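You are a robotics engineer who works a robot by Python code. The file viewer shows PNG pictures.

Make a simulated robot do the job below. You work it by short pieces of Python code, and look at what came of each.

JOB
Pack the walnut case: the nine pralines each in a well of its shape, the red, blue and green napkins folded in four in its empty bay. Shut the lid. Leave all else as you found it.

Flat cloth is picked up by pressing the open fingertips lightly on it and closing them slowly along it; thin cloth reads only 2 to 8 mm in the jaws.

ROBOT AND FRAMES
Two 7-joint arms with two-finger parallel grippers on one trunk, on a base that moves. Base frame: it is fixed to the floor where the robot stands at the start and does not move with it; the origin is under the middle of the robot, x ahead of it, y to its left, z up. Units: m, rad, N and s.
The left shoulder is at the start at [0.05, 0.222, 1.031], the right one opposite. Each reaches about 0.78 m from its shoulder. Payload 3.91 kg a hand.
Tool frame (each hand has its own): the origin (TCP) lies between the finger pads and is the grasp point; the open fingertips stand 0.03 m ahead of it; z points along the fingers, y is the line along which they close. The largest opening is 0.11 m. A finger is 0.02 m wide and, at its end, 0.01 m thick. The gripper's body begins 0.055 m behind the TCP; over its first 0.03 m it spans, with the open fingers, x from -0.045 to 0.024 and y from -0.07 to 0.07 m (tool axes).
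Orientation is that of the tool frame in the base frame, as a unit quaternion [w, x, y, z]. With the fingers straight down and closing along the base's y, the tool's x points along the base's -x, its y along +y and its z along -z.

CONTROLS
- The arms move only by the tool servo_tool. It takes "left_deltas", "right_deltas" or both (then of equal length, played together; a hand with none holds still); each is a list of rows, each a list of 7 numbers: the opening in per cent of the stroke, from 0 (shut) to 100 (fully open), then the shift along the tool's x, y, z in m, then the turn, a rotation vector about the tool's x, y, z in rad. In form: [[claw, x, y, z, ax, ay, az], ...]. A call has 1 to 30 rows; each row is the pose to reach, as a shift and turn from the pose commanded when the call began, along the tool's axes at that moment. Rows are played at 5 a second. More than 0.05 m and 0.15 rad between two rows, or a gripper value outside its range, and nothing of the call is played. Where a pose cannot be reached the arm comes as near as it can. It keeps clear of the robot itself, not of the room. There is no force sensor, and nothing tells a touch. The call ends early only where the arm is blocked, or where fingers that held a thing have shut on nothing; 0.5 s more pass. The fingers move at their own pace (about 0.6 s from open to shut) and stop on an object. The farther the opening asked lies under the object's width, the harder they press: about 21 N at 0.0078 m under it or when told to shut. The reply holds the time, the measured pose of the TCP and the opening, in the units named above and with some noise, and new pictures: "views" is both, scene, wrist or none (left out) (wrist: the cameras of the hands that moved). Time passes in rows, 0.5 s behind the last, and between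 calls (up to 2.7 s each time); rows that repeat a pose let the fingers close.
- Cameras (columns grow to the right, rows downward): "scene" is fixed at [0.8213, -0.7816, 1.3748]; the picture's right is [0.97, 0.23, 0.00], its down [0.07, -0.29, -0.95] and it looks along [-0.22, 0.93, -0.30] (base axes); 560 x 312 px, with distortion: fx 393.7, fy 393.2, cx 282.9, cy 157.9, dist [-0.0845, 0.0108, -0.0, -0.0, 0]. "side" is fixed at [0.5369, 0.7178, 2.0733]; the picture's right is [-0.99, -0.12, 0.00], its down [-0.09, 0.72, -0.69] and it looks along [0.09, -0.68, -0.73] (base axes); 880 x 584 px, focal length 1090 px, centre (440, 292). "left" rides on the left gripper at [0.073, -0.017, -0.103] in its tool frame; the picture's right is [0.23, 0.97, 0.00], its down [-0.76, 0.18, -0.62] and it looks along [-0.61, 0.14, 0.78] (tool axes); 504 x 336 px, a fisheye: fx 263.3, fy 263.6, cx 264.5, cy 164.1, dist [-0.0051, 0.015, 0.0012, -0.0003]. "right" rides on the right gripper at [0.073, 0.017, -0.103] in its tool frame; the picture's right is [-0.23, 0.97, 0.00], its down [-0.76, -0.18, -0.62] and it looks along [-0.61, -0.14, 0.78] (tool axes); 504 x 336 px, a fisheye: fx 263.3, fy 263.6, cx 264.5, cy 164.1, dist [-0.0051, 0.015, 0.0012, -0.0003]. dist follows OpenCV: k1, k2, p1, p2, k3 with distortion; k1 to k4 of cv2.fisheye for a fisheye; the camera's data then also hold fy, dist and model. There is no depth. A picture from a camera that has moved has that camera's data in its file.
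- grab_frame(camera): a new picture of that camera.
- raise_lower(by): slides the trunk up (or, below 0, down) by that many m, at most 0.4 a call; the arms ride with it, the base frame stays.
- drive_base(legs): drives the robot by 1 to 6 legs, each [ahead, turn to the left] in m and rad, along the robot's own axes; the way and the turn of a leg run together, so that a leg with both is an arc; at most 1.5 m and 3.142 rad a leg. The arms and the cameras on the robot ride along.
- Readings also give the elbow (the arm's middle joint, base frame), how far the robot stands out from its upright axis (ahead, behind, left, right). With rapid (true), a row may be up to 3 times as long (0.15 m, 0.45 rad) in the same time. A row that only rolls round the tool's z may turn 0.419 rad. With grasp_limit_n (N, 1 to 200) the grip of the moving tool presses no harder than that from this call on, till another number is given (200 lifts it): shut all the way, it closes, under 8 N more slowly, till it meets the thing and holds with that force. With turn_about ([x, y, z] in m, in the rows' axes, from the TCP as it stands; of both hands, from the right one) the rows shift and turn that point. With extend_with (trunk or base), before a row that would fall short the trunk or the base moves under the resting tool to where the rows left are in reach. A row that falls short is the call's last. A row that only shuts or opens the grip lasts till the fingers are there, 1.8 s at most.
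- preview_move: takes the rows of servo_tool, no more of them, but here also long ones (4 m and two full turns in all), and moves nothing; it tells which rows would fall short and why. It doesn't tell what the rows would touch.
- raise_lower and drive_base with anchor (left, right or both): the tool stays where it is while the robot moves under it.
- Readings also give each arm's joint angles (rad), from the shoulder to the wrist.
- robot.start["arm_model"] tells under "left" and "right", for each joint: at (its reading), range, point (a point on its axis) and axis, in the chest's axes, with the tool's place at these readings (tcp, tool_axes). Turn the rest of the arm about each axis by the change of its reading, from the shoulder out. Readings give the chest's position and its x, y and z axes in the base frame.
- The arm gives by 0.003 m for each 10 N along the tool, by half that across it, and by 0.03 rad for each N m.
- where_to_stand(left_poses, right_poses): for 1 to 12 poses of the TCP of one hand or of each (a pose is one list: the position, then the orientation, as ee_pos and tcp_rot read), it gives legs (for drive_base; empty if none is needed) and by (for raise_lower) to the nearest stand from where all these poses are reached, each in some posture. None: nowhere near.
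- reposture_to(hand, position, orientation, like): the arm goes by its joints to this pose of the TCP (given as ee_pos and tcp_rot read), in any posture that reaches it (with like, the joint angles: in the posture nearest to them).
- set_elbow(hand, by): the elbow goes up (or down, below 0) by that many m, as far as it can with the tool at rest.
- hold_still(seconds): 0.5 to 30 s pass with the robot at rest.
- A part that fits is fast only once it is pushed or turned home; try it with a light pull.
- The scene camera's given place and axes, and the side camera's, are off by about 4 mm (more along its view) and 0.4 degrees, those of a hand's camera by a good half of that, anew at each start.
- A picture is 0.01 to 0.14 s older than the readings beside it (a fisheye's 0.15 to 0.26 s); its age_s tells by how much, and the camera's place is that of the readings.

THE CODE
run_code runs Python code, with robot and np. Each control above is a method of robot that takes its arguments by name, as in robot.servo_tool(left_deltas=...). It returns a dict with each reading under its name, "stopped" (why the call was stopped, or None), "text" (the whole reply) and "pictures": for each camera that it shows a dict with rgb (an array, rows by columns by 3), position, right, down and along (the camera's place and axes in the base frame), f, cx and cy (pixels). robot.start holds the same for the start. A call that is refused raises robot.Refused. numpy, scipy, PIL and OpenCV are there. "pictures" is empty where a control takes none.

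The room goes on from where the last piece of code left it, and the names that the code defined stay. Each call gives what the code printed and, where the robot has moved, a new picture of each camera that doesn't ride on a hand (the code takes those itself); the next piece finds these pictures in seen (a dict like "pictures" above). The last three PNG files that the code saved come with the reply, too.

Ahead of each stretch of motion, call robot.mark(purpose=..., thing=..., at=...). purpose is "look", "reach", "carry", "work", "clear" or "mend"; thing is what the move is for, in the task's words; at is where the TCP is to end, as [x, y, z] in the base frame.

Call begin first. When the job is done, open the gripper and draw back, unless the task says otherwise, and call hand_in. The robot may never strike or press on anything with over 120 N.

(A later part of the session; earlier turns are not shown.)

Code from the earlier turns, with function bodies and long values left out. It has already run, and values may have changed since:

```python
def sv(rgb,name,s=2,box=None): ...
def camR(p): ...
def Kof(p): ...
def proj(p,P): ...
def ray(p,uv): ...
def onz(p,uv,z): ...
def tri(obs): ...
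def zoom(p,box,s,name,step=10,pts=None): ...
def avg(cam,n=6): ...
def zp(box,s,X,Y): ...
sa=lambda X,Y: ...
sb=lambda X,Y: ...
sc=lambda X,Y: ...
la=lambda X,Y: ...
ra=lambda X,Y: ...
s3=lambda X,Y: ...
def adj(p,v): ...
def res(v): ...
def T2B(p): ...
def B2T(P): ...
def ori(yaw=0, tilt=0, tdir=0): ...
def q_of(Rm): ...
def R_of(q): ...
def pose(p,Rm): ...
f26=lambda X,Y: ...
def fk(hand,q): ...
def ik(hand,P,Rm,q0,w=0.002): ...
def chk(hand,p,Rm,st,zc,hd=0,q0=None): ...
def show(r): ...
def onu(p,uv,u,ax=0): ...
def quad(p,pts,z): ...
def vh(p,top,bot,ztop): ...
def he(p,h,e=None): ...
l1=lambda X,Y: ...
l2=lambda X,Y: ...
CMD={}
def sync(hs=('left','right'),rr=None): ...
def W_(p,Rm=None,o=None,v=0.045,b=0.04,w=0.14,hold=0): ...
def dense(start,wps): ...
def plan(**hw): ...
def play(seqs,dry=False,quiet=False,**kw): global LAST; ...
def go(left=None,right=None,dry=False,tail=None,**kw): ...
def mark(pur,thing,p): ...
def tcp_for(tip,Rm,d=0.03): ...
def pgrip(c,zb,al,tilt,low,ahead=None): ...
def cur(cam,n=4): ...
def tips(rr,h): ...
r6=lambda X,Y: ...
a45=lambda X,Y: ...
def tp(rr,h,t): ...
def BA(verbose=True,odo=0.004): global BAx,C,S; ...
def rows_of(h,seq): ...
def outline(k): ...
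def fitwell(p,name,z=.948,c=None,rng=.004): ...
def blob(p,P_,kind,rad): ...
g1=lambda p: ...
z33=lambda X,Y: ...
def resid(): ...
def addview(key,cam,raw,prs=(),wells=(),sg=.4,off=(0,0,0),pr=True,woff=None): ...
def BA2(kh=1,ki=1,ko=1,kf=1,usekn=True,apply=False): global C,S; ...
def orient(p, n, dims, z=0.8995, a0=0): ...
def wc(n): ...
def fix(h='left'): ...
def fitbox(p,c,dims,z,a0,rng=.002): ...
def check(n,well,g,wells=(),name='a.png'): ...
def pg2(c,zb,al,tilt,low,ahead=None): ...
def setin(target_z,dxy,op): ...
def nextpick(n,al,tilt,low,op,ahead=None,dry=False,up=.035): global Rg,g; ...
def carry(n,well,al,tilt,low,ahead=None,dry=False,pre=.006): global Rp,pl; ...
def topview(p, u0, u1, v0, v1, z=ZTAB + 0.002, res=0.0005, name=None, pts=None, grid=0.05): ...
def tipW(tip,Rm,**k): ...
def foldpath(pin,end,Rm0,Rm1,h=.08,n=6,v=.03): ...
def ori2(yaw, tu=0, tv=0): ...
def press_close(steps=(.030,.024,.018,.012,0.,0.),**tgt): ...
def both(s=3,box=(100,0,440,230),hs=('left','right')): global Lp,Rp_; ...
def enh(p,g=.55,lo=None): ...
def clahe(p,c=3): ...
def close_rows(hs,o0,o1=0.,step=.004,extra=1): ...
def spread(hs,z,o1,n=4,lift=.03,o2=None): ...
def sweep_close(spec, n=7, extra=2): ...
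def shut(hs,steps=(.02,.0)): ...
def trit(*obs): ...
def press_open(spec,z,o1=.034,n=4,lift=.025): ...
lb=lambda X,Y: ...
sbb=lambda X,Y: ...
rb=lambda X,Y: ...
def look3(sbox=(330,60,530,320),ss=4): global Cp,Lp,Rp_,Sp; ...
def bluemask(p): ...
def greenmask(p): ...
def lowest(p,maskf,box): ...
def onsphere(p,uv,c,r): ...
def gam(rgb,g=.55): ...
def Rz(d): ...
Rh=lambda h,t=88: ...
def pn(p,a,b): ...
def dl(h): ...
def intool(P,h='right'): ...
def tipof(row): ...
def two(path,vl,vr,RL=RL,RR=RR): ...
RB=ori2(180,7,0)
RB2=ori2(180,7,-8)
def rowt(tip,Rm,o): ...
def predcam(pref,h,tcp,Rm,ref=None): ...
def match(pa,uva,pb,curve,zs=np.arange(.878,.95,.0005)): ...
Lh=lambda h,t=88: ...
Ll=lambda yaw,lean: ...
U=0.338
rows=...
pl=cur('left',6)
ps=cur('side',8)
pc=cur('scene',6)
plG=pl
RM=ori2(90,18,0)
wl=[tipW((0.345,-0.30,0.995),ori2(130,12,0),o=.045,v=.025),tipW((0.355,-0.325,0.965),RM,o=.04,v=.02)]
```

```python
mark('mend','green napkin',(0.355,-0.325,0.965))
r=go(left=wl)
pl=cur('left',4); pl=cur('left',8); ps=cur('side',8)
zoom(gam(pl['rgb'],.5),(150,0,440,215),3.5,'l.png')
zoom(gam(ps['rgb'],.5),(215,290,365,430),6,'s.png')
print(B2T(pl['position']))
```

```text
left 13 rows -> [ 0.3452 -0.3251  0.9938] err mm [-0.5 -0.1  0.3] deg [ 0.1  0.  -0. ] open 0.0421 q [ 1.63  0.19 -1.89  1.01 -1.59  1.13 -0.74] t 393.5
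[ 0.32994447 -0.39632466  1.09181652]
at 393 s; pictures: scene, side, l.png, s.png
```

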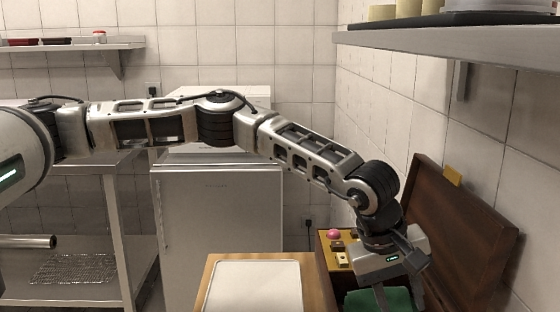

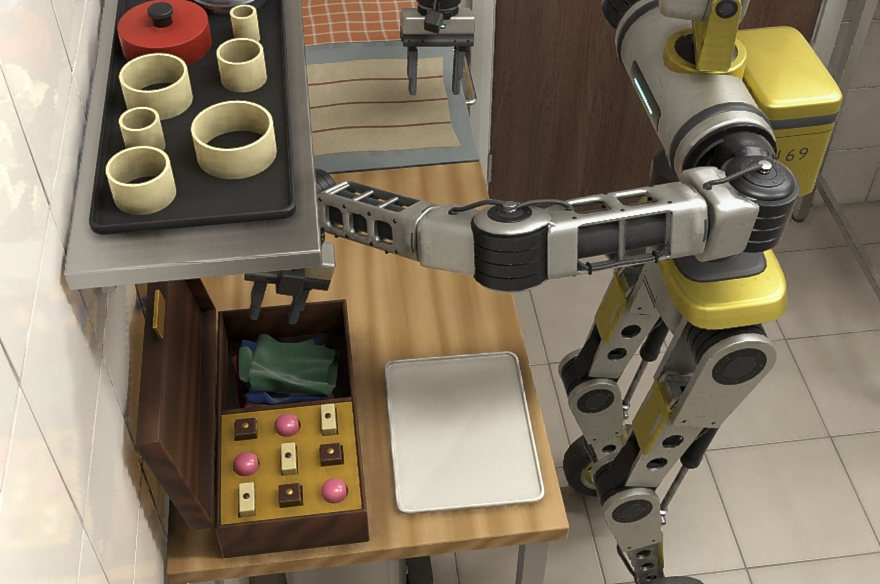

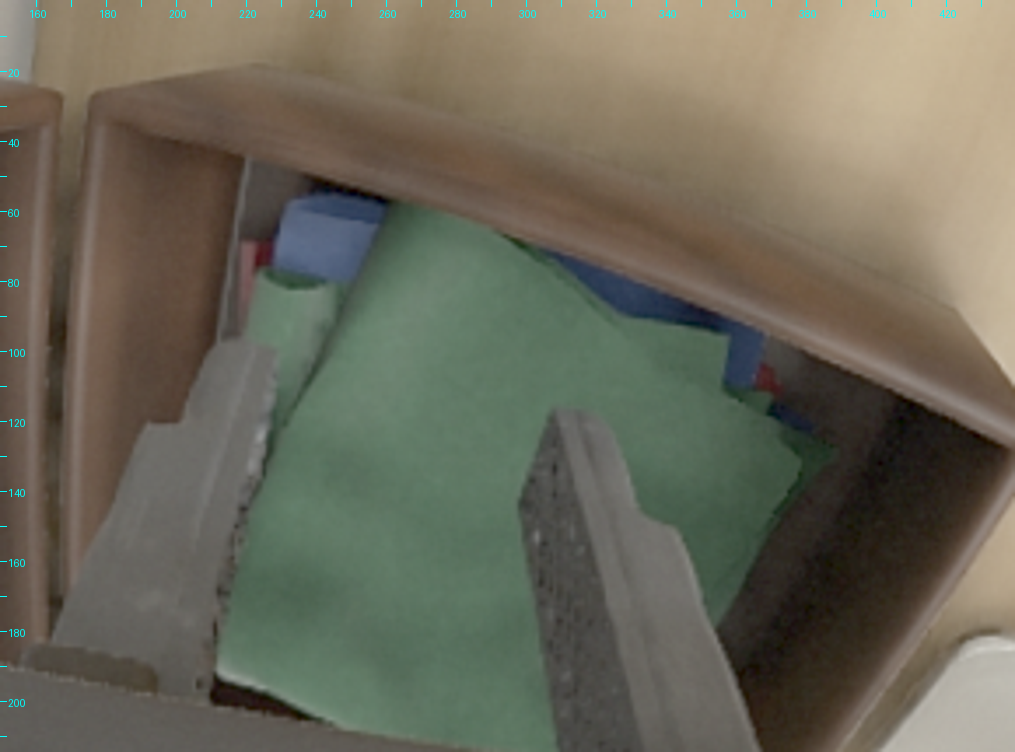

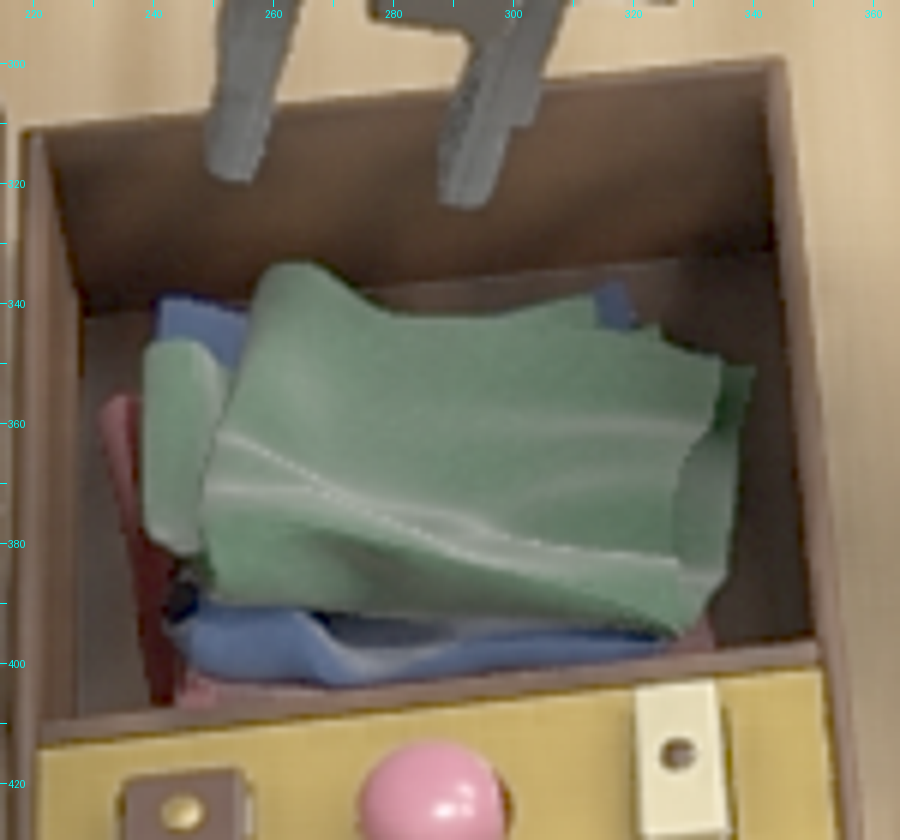

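```python
for n_,a,b in [('c1',(313,339),(358,95)),('c2',(324,344),(370,112)),('c3',(334,349),(378,131)),('c4',(340,351),(387,128)),('lowtube',(241,347),(226,81)),('bluetube',(242,339),(232,58))]:
    print(n_,trit((ps,a),(pl,b)))
# outline of the upper folded edge: where the two hand views agree
sil=[(261,57),(254,76),(247,92),(238,108),(228,124),(220,155),(212,190)]
for a in [(380,49),(368,42),(352,33),(338,24),(325,16),(300,8)]:
    print(a,match(plG,a,pl,sil,zs=np.arange(.885,.95,.0002)))
zoom(clahe(pl,3.),(205,40,345,135),7,'l.png')
zoom(clahe(plG,3.),(290,0,400,125),8,'l2.png')
```

```text
c1 (array([ 0.3032, -0.3389,  0.8951]), np.float64(0.4))
c2 (array([ 0.2884, -0.3292,  0.8929]), np.float64(0.7))
c3 (array([ 0.2753, -0.3172,  0.8937]), np.float64(1.2))
c4 (array([ 0.2671, -0.3196,  0.8852]), np.float64(1.1))
lowtube (array([ 0.4021, -0.3206,  0.9138]), np.float64(0.6))
bluetube (array([ 0.4016, -0.3387,  0.9102]), np.float64(0.0))
(380, 49) (array([ 0.3798, -0.3435,  0.9108]), np.float64(0.1))
(368, 42) (array([ 0.3819, -0.331 ,  0.9084]), np.float64(0.1))
(352, 33) (array([ 0.3847, -0.3123,  0.9126]), np.float64(0.0))
(338, 24) (array([ 0.3879, -0.2929,  0.9298]), np.float64(0.1))
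(325, 16) (array([ 0.3912, -0.283 ,  0.9216]), np.float64(0.1))
(300, 8) (array([ 0.3916, -0.2614,  0.9252]), np.float64(0.0))
at 393 s; pictures: l.png, l2.png
```

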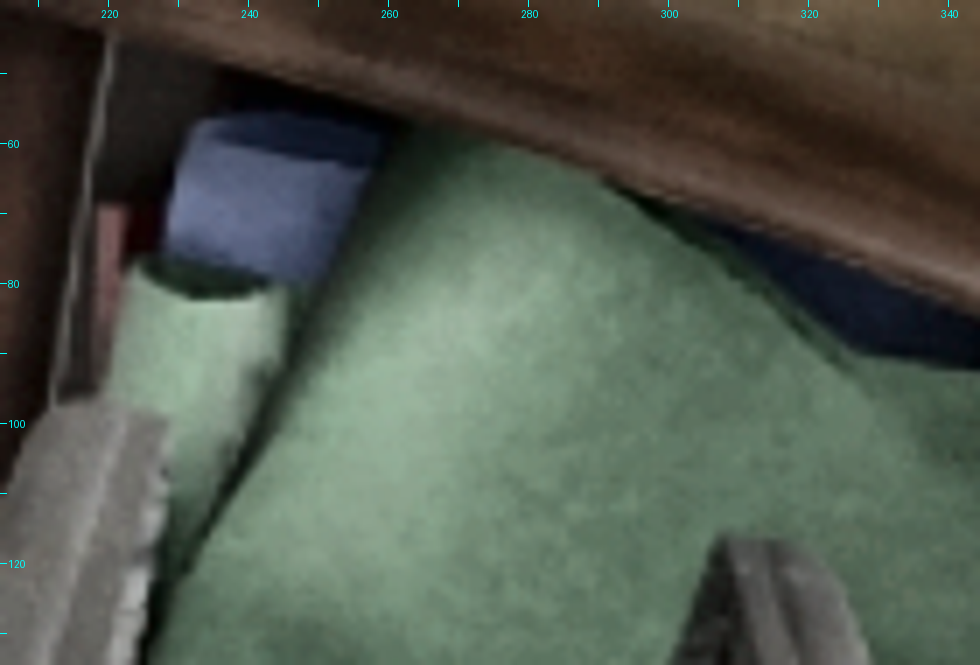

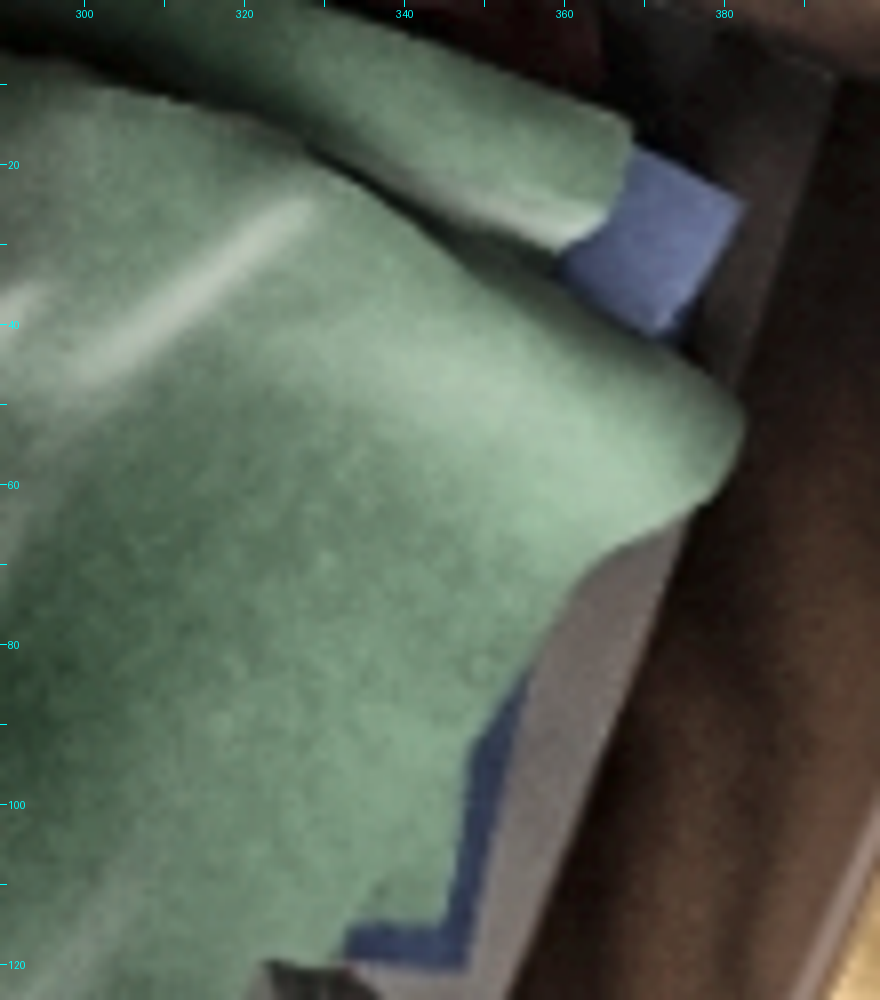

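```python
mark('mend','green napkin',(0.379,-0.333,0.911))
wl=[tipW((0.367,-0.333,0.925),RM,o=.036,v=.015,b=.01),tipW((0.370,-0.333,0.908),RM,o=.036,v=.008)]
sq=plan(left=wl)
sq['left']+=[rowt((0.373,-0.333,0.909),RM,.024),rowt((0.376,-0.333,0.910),RM,.013),rowt((0.379,-0.333,0.911),RM,0.),rowt((0.379,-0.333,0.911),RM,0.),rowt((0.379,-0.333,0.911),RM,0.),rowt((0.379,-0.333,0.917),RM,0.),rowt((0.379,-0.333,0.924),RM,0.)]
r=play(sq,dry=True)
r=play(sq)
pl=cur('left',4); pl=cur('left',8); ps=cur('side',8)
zoom(gam(pl['rgb'],.5),(170,10,460,215),3.5,'l.png')
zoom(gam(ps['rgb'],.5),(215,290,365,430),6,'s.png')
```

```text
14 rows; every row is in reach
left 14 rows -> [ 0.3694 -0.3337  0.9532] err mm [-0.3 -0.7  0.7] deg [ 0.1  0.4 -0.1] open 0.0 q [ 1.52  0.05 -1.87  0.72 -1.57  1.08 -0.89] t 396.7
at 397 s; pictures: scene, side, l.png, s.png
```

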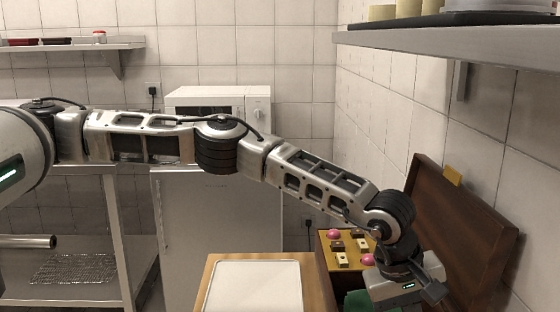

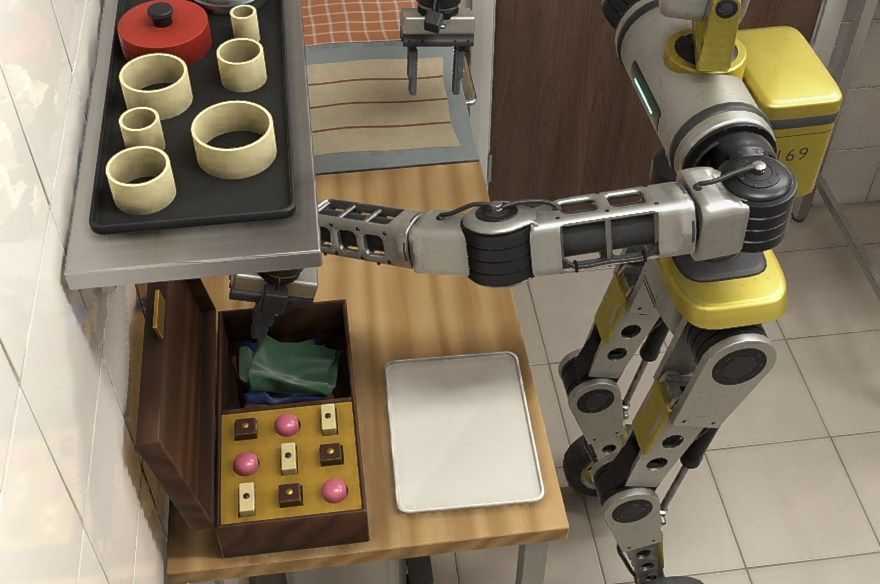

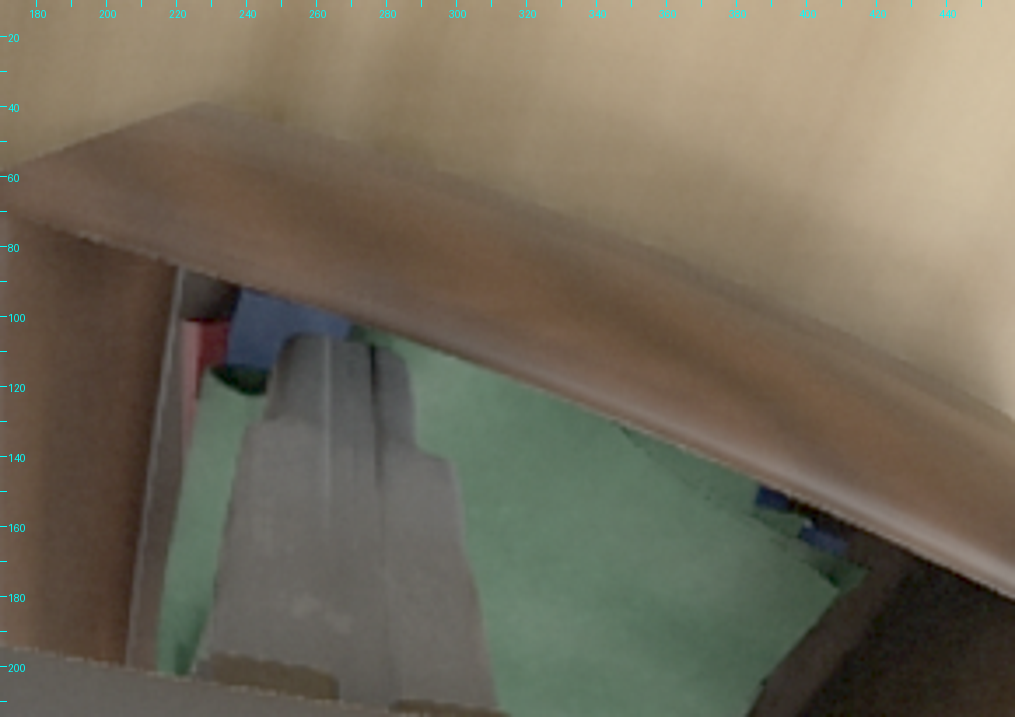

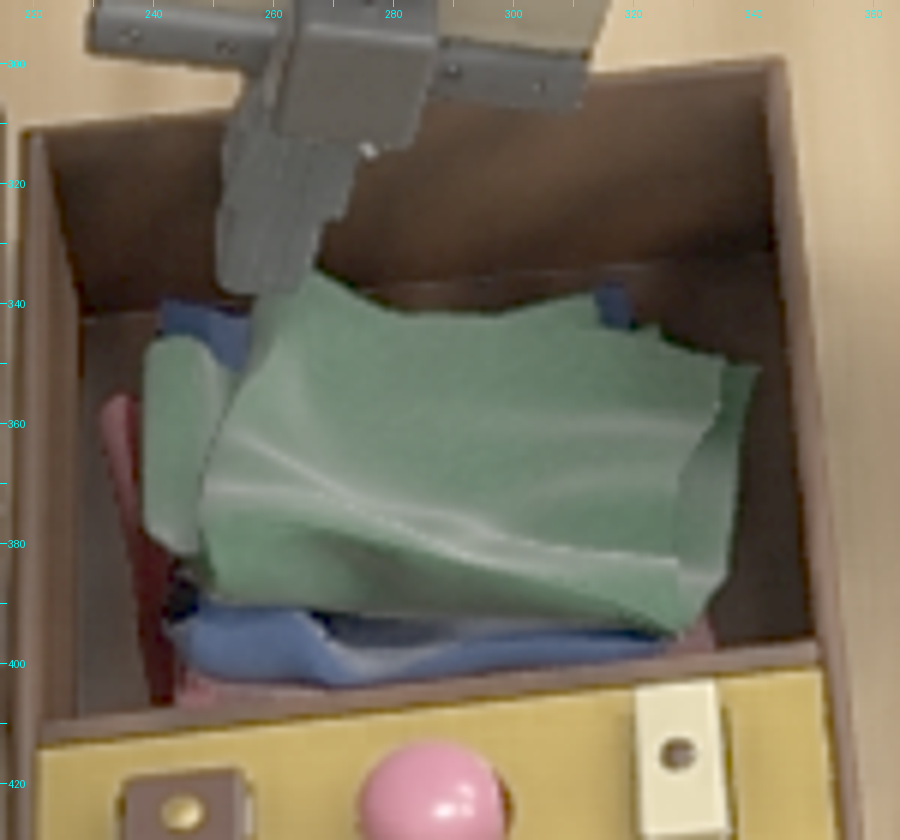

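```python
RM2=ori2(90,10,0)
mark('mend','green napkin',(0.381,-0.333,0.902))
rows=[rowt((0.374,-0.333,0.927),ori2(90,15,0),.02),rowt((0.367,-0.333,0.927),RM2,.035),rowt((0.366,-0.333,0.92),RM2,.036),rowt((0.366,-0.333,0.909),RM2,.036),rowt((0.3665,-0.333,0.901),RM2,.036),rowt((0.3665,-0.333,0.898),RM2,.036),
      rowt((0.370,-0.333,0.8985),RM2,.028),rowt((0.374,-0.333,0.899),RM2,.02),rowt((0.377,-0.333,0.8995),RM2,.013),rowt((0.380,-0.333,0.900),RM2,0.),rowt((0.380,-0.333,0.900),RM2,0.)]
r=play({'left':rows},dry=True)
r=play({'left':rows})
pl=cur('left',4); pl=cur('left',8); ps=cur('side',8)
zoom(gam(pl['rgb'],.5),(170,10,460,215),3.5,'l.png')
zoom(gam(ps['rgb'],.5),(215,290,365,430),6,'s.png')
```

```text
11 rows; left hand would fall short: row 9, 10, 11 (row 9: joint 4 at its end (1 is at the shoulder); short by 0.005 m and 0.0 rad; the last pose is in reach with the trunk moved by -0.05 m; with extend_with the robot looks for a place from which the rows are in reach)
left 11 rows -> [ 0.3666 -0.3331  0.9297] err mm [-8.2 -0.1  0.2] deg [-0.   0.1 -0.2] open 0.0121 q [ 1.39 -0.26 -1.8   0.02 -1.44  1.23 -1.31] t 398.9
at 399 s; pictures: scene, side, l.png, s.png
```

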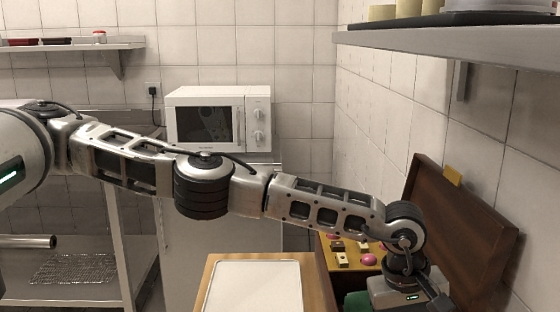

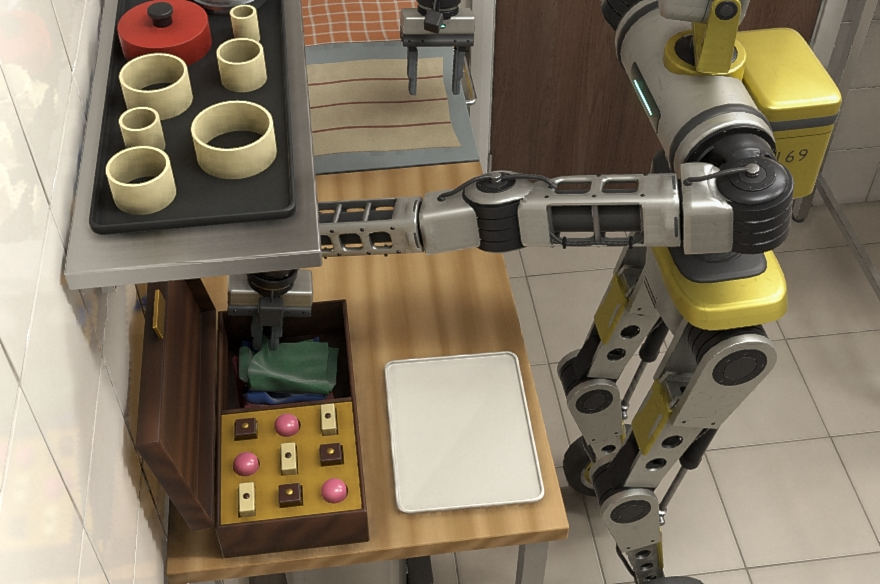

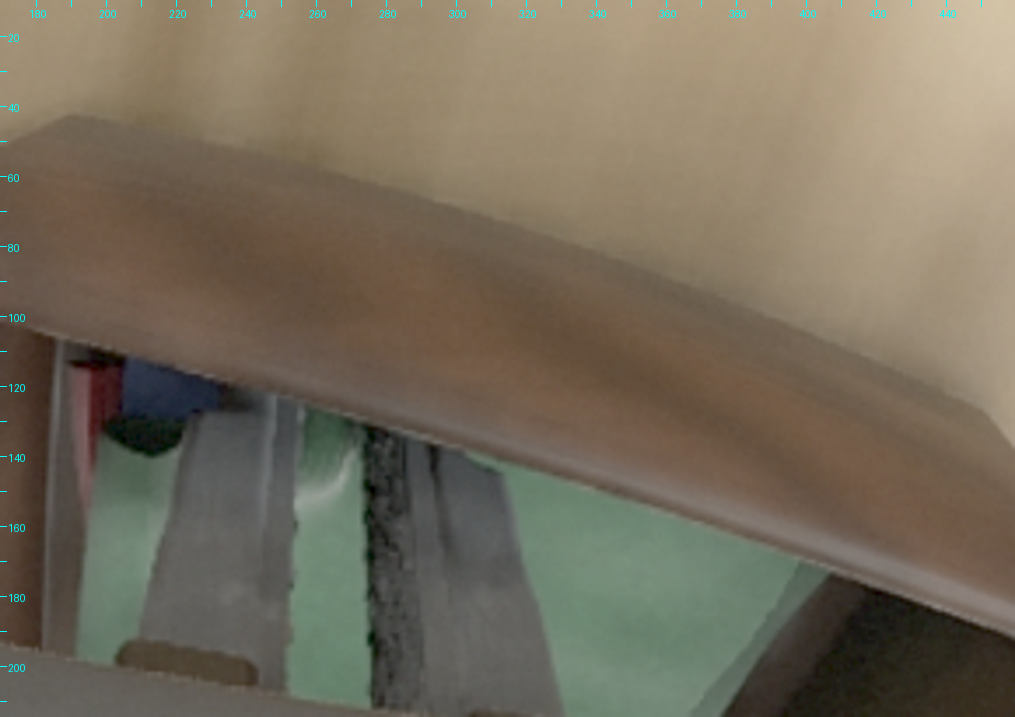

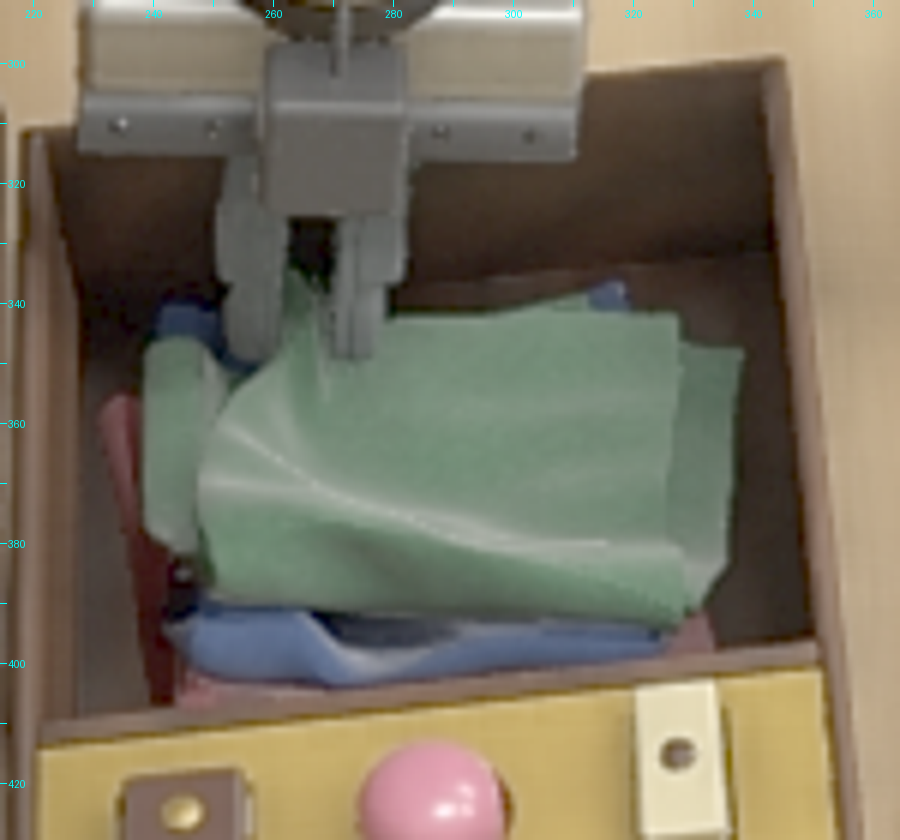

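```python
sync(('left',)); t0=tipof(CMD['left']); print(t0)
rows=[rowt(t0,ori2(90,13,0),.012),rowt(t0,ori2(90,13,0),0.)]
r=play({'left':rows},dry=True)
if 'every row' in r['text']:
    r=play({'left':rows})
    if r['left_opening']>.001:
        rows=[rowt(t0+[0,0,.005],ori2(90,16,0),0.),rowt(t0+[0.001,0,.013],ori2(90,19,0),0.),rowt(t0+[0.002,0,.02],ori2(90,20,0),0.)]
        r=play({'left':rows})
pl=cur('left',4); pl=cur('left',8); ps=cur('side',8)
zoom(gam(pl['rgb'],.5),(170,10,460,215),3.5,'l.png')
zoom(gam(ps['rgb'],.5),(215,290,365,430),6,'s.png')
```

```text
[ 0.37172577 -0.33314109  0.90014631]
2 rows; every row is in reach
left 2 rows -> [ 0.3647 -0.3326  0.929 ] err mm [-0.2  0.5 -0.4] deg [0.  0.1 0.1] open 0.0032 q [ 1.46 -0.03 -1.89  0.53 -1.47  1.12 -1.02] t 404.6
left 3 rows -> [ 0.3634 -0.3327  0.9482] err mm [-0.1  0.5 -0.1] deg [-0.1 -0.3  0.2] open 0.0031 q [ 1.55  0.1  -1.95  0.85 -1.58  1.   -0.78] t 405.7
at 406 s; pictures: scene, side, l.png, s.png
```

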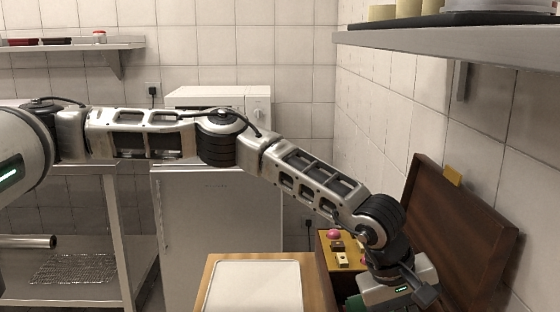

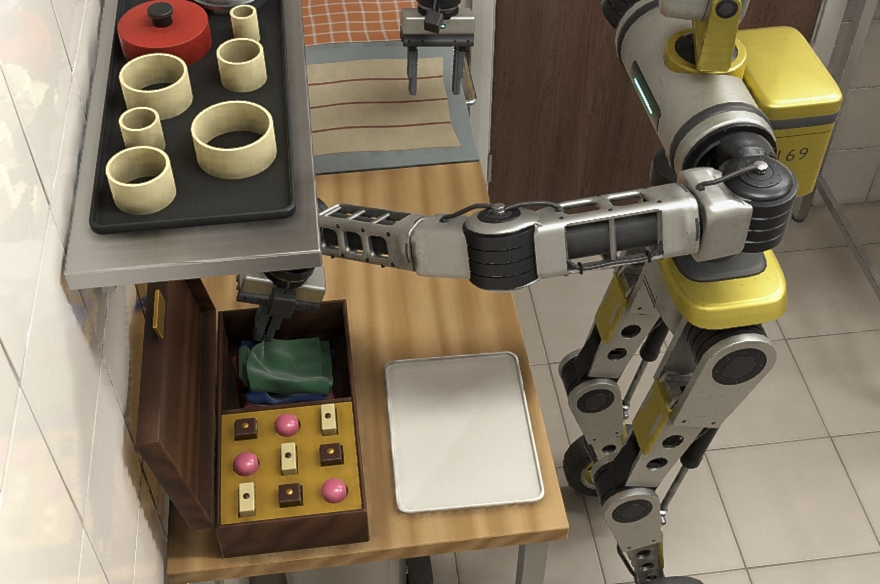

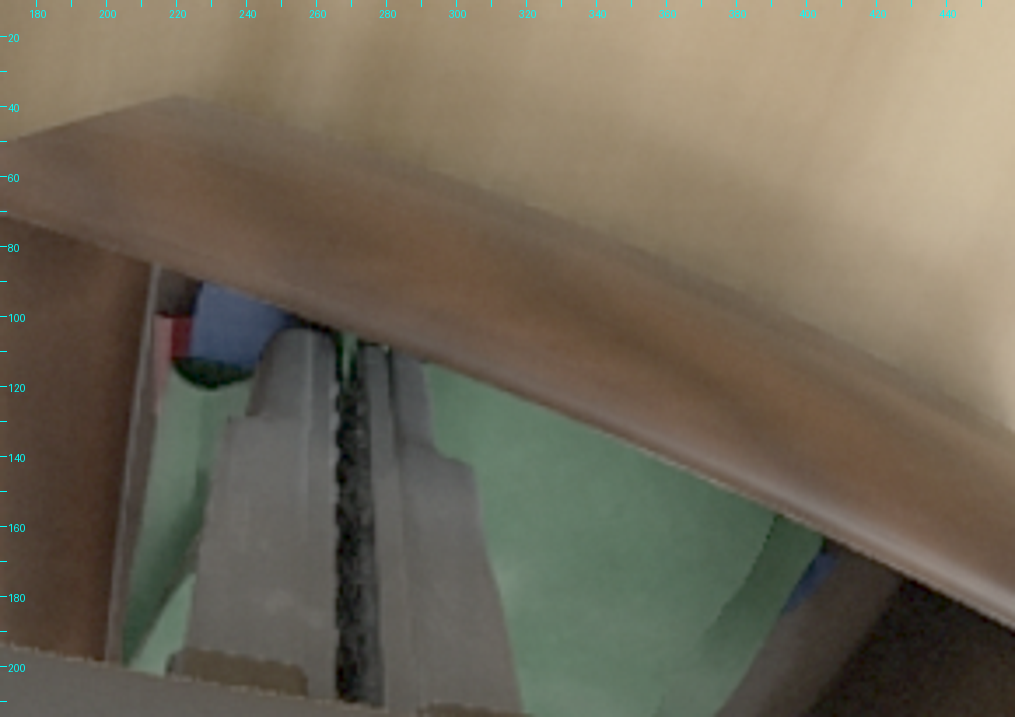

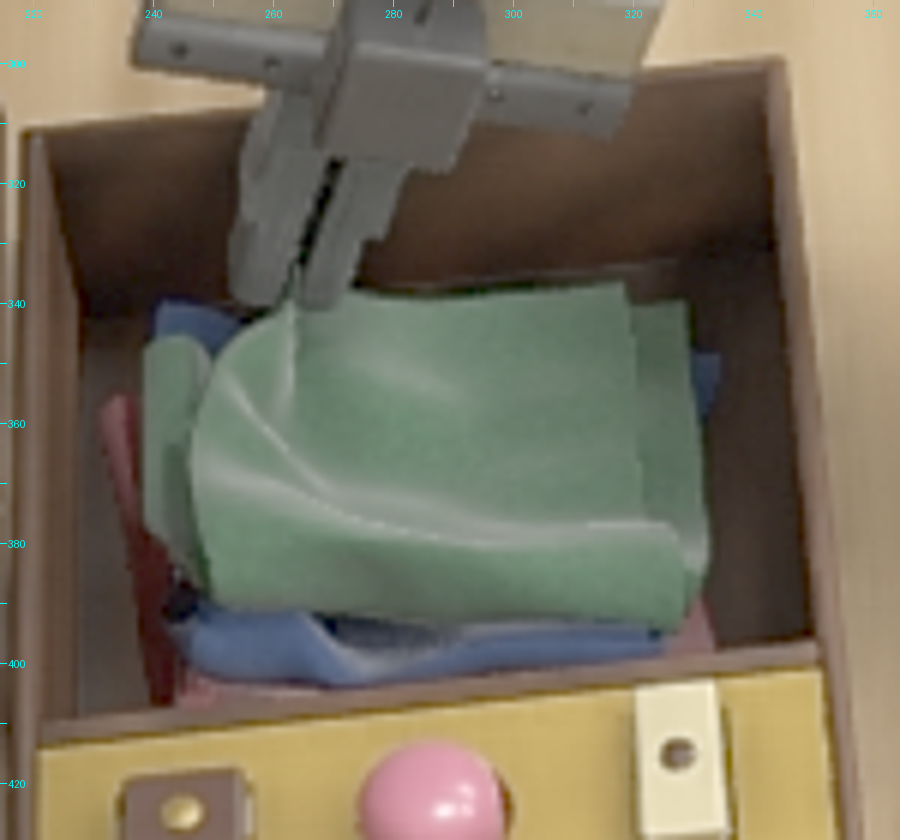

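```python
RM3=ori2(90,22,0)
mark('mend','green napkin',(0.387,-0.33,0.916))
rows=[rowt((0.379,-0.332,0.92),ori2(90,21,0),0.),rowt((0.384,-0.331,0.918),RM3,0.),rowt((0.387,-0.33,0.916),RM3,0.),rowt((0.389,-0.33,0.917),RM3,.013),rowt((0.391,-0.33,0.919),RM3,.021),rowt((0.391,-0.33,0.921),RM3,.021),
      rowt((0.392,-0.33,0.931),RM3,.021),rowt((0.388,-0.33,0.95),RM3,.024),rowt((0.376,-0.328,0.975),RM3,.035),rowt((0.362,-0.325,0.997),ori2(90,24,0),.05),rowt((0.355,-0.322,1.01),ori2(90,26,0),.06)]
r=play({'left':rows},dry=True)
if 'every row' in r['text']: r=play({'left':rows})
pl=cur('left',4); pl=cur('left',8); ps=cur('side',8); pc=cur('scene',6)
zoom(gam(pl['rgb'],.5),(190,10,440,215),4,'l.png')
zoom(gam(ps['rgb'],.5),(215,290,365,430),6,'s.png')
zoom(gam(pc['rgb'],.5),(300,140,540,312),4,'c.png')
```

```text
11 rows; every row is in reach
left 11 rows -> [ 0.3415 -0.3216  1.0368] err mm [-0.4  0.4 -0.2] deg [-0.2 -0.  -0. ] open 0.0596 q [ 1.76  0.28 -1.95  1.23 -1.67  1.05 -0.57] t 408.4
at 408 s; pictures: scene, side, l.png, s.png, c.png
```

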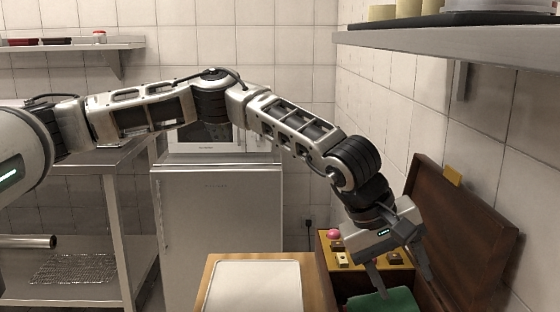

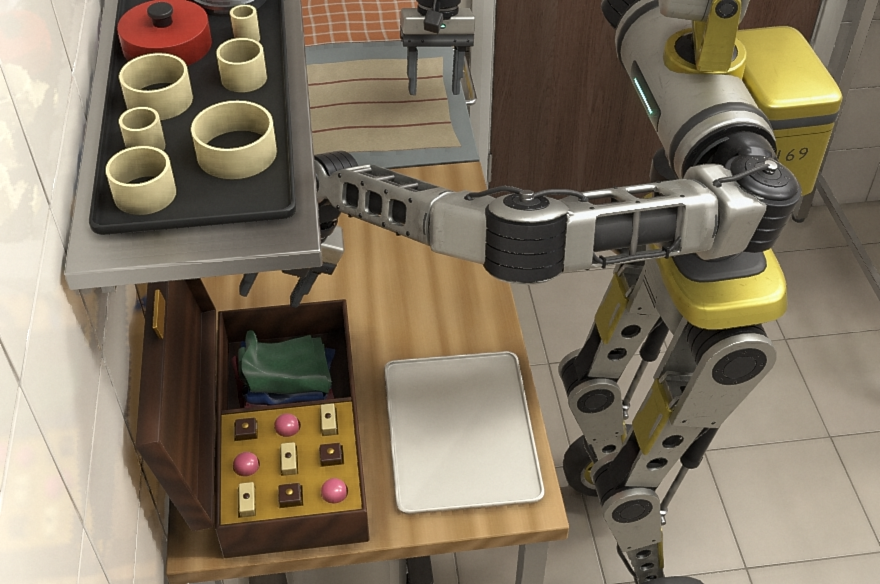

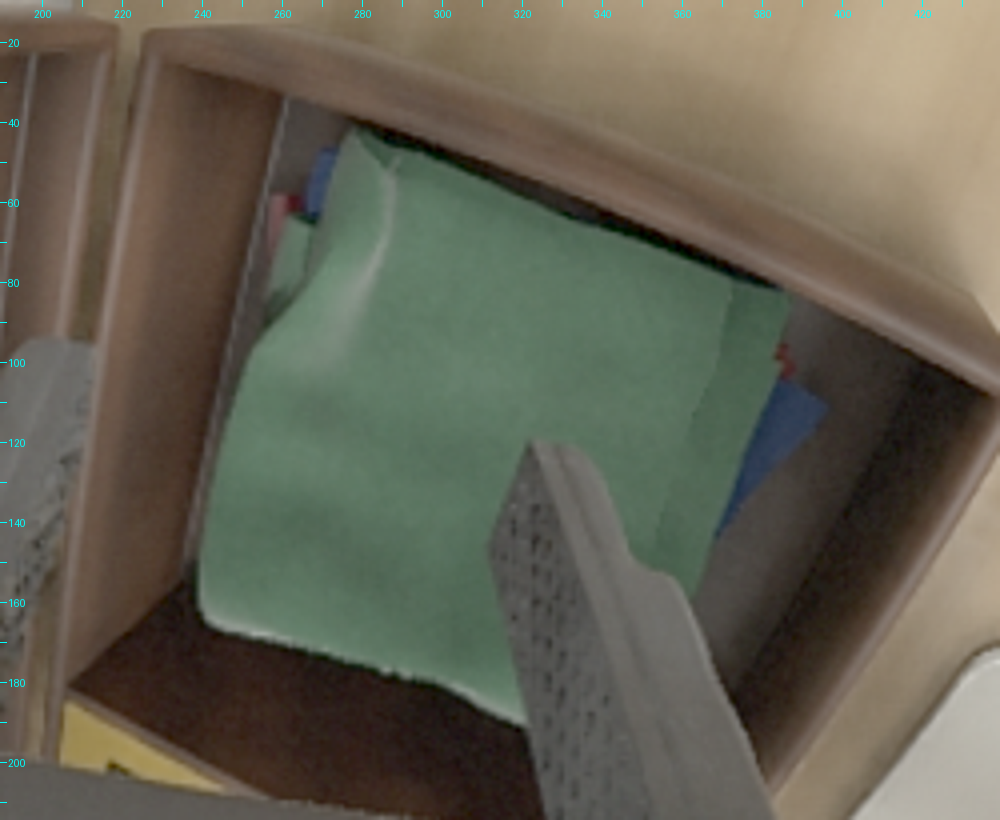

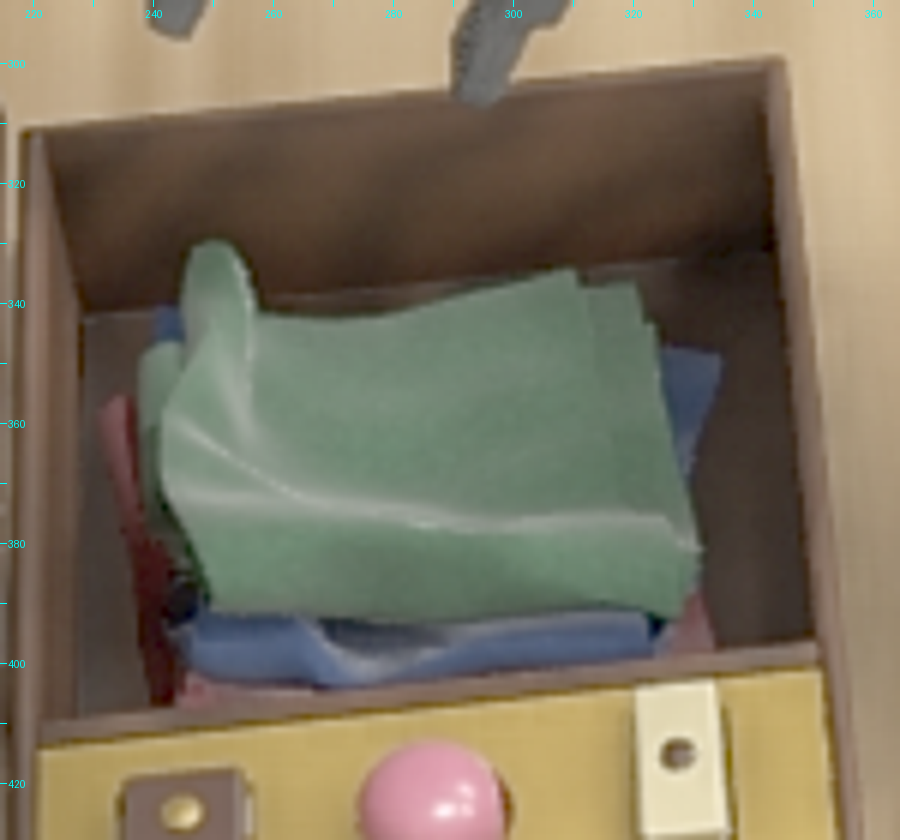

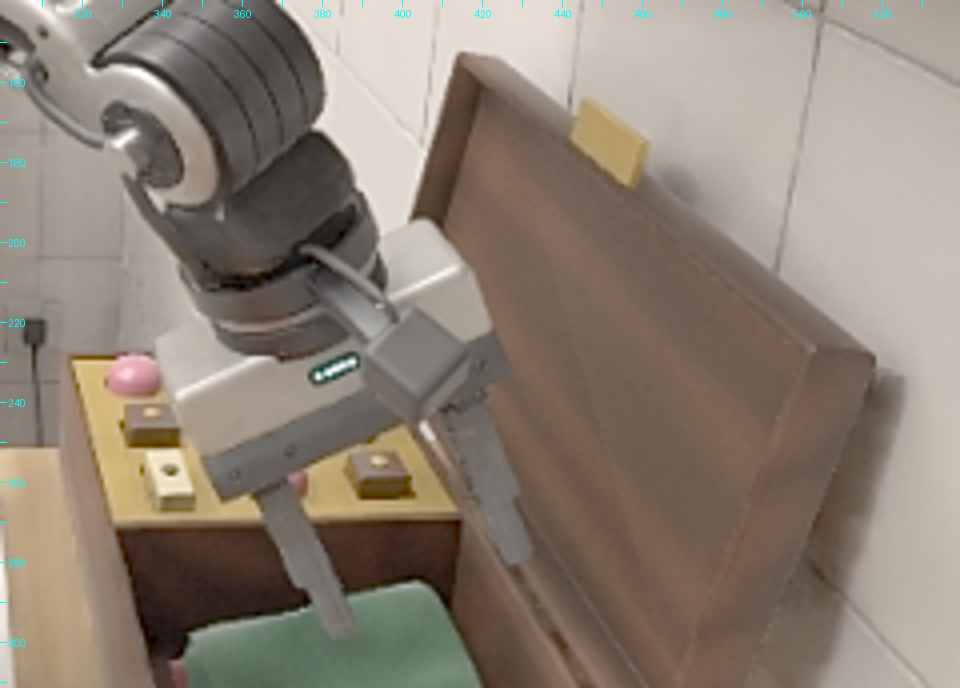

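```python
print('spine closed',trit((pl,(240,163)),(pc,(404,285.5))),'tube end',trit((ps,(250,329.5)),(pl,(281,44))))
print('c3',trit((ps,(310,334.5)),(pl,(372,80))),'c4',trit((ps,(320,336.5)),(pl,(386,83))))
pc=cur('scene',10); ps=cur('side',10)
zoom(gam(pc['rgb'],.6),(405,145,475,200),14,'c.png',step=5)
zoom(gam(ps['rgb'],.6),(130,270,190,350),12,'s.png',step=5)
zoom(gam(ps['rgb'],.45),(130,270,380,570),3.3,'s2.png')
```

```text
spine closed (array([ 0.3901, -0.2303,  0.9423]), np.float64(0.9)) tube end (array([ 0.3894, -0.348 ,  0.9184]), np.float64(0.2))
c3 (array([ 0.3072, -0.3442,  0.8994]), np.float64(0.8)) c4 (array([ 0.2939, -0.3456,  0.8913]), np.float64(1.2))
at 408 s; pictures: c.png, s.png, s2.png
```

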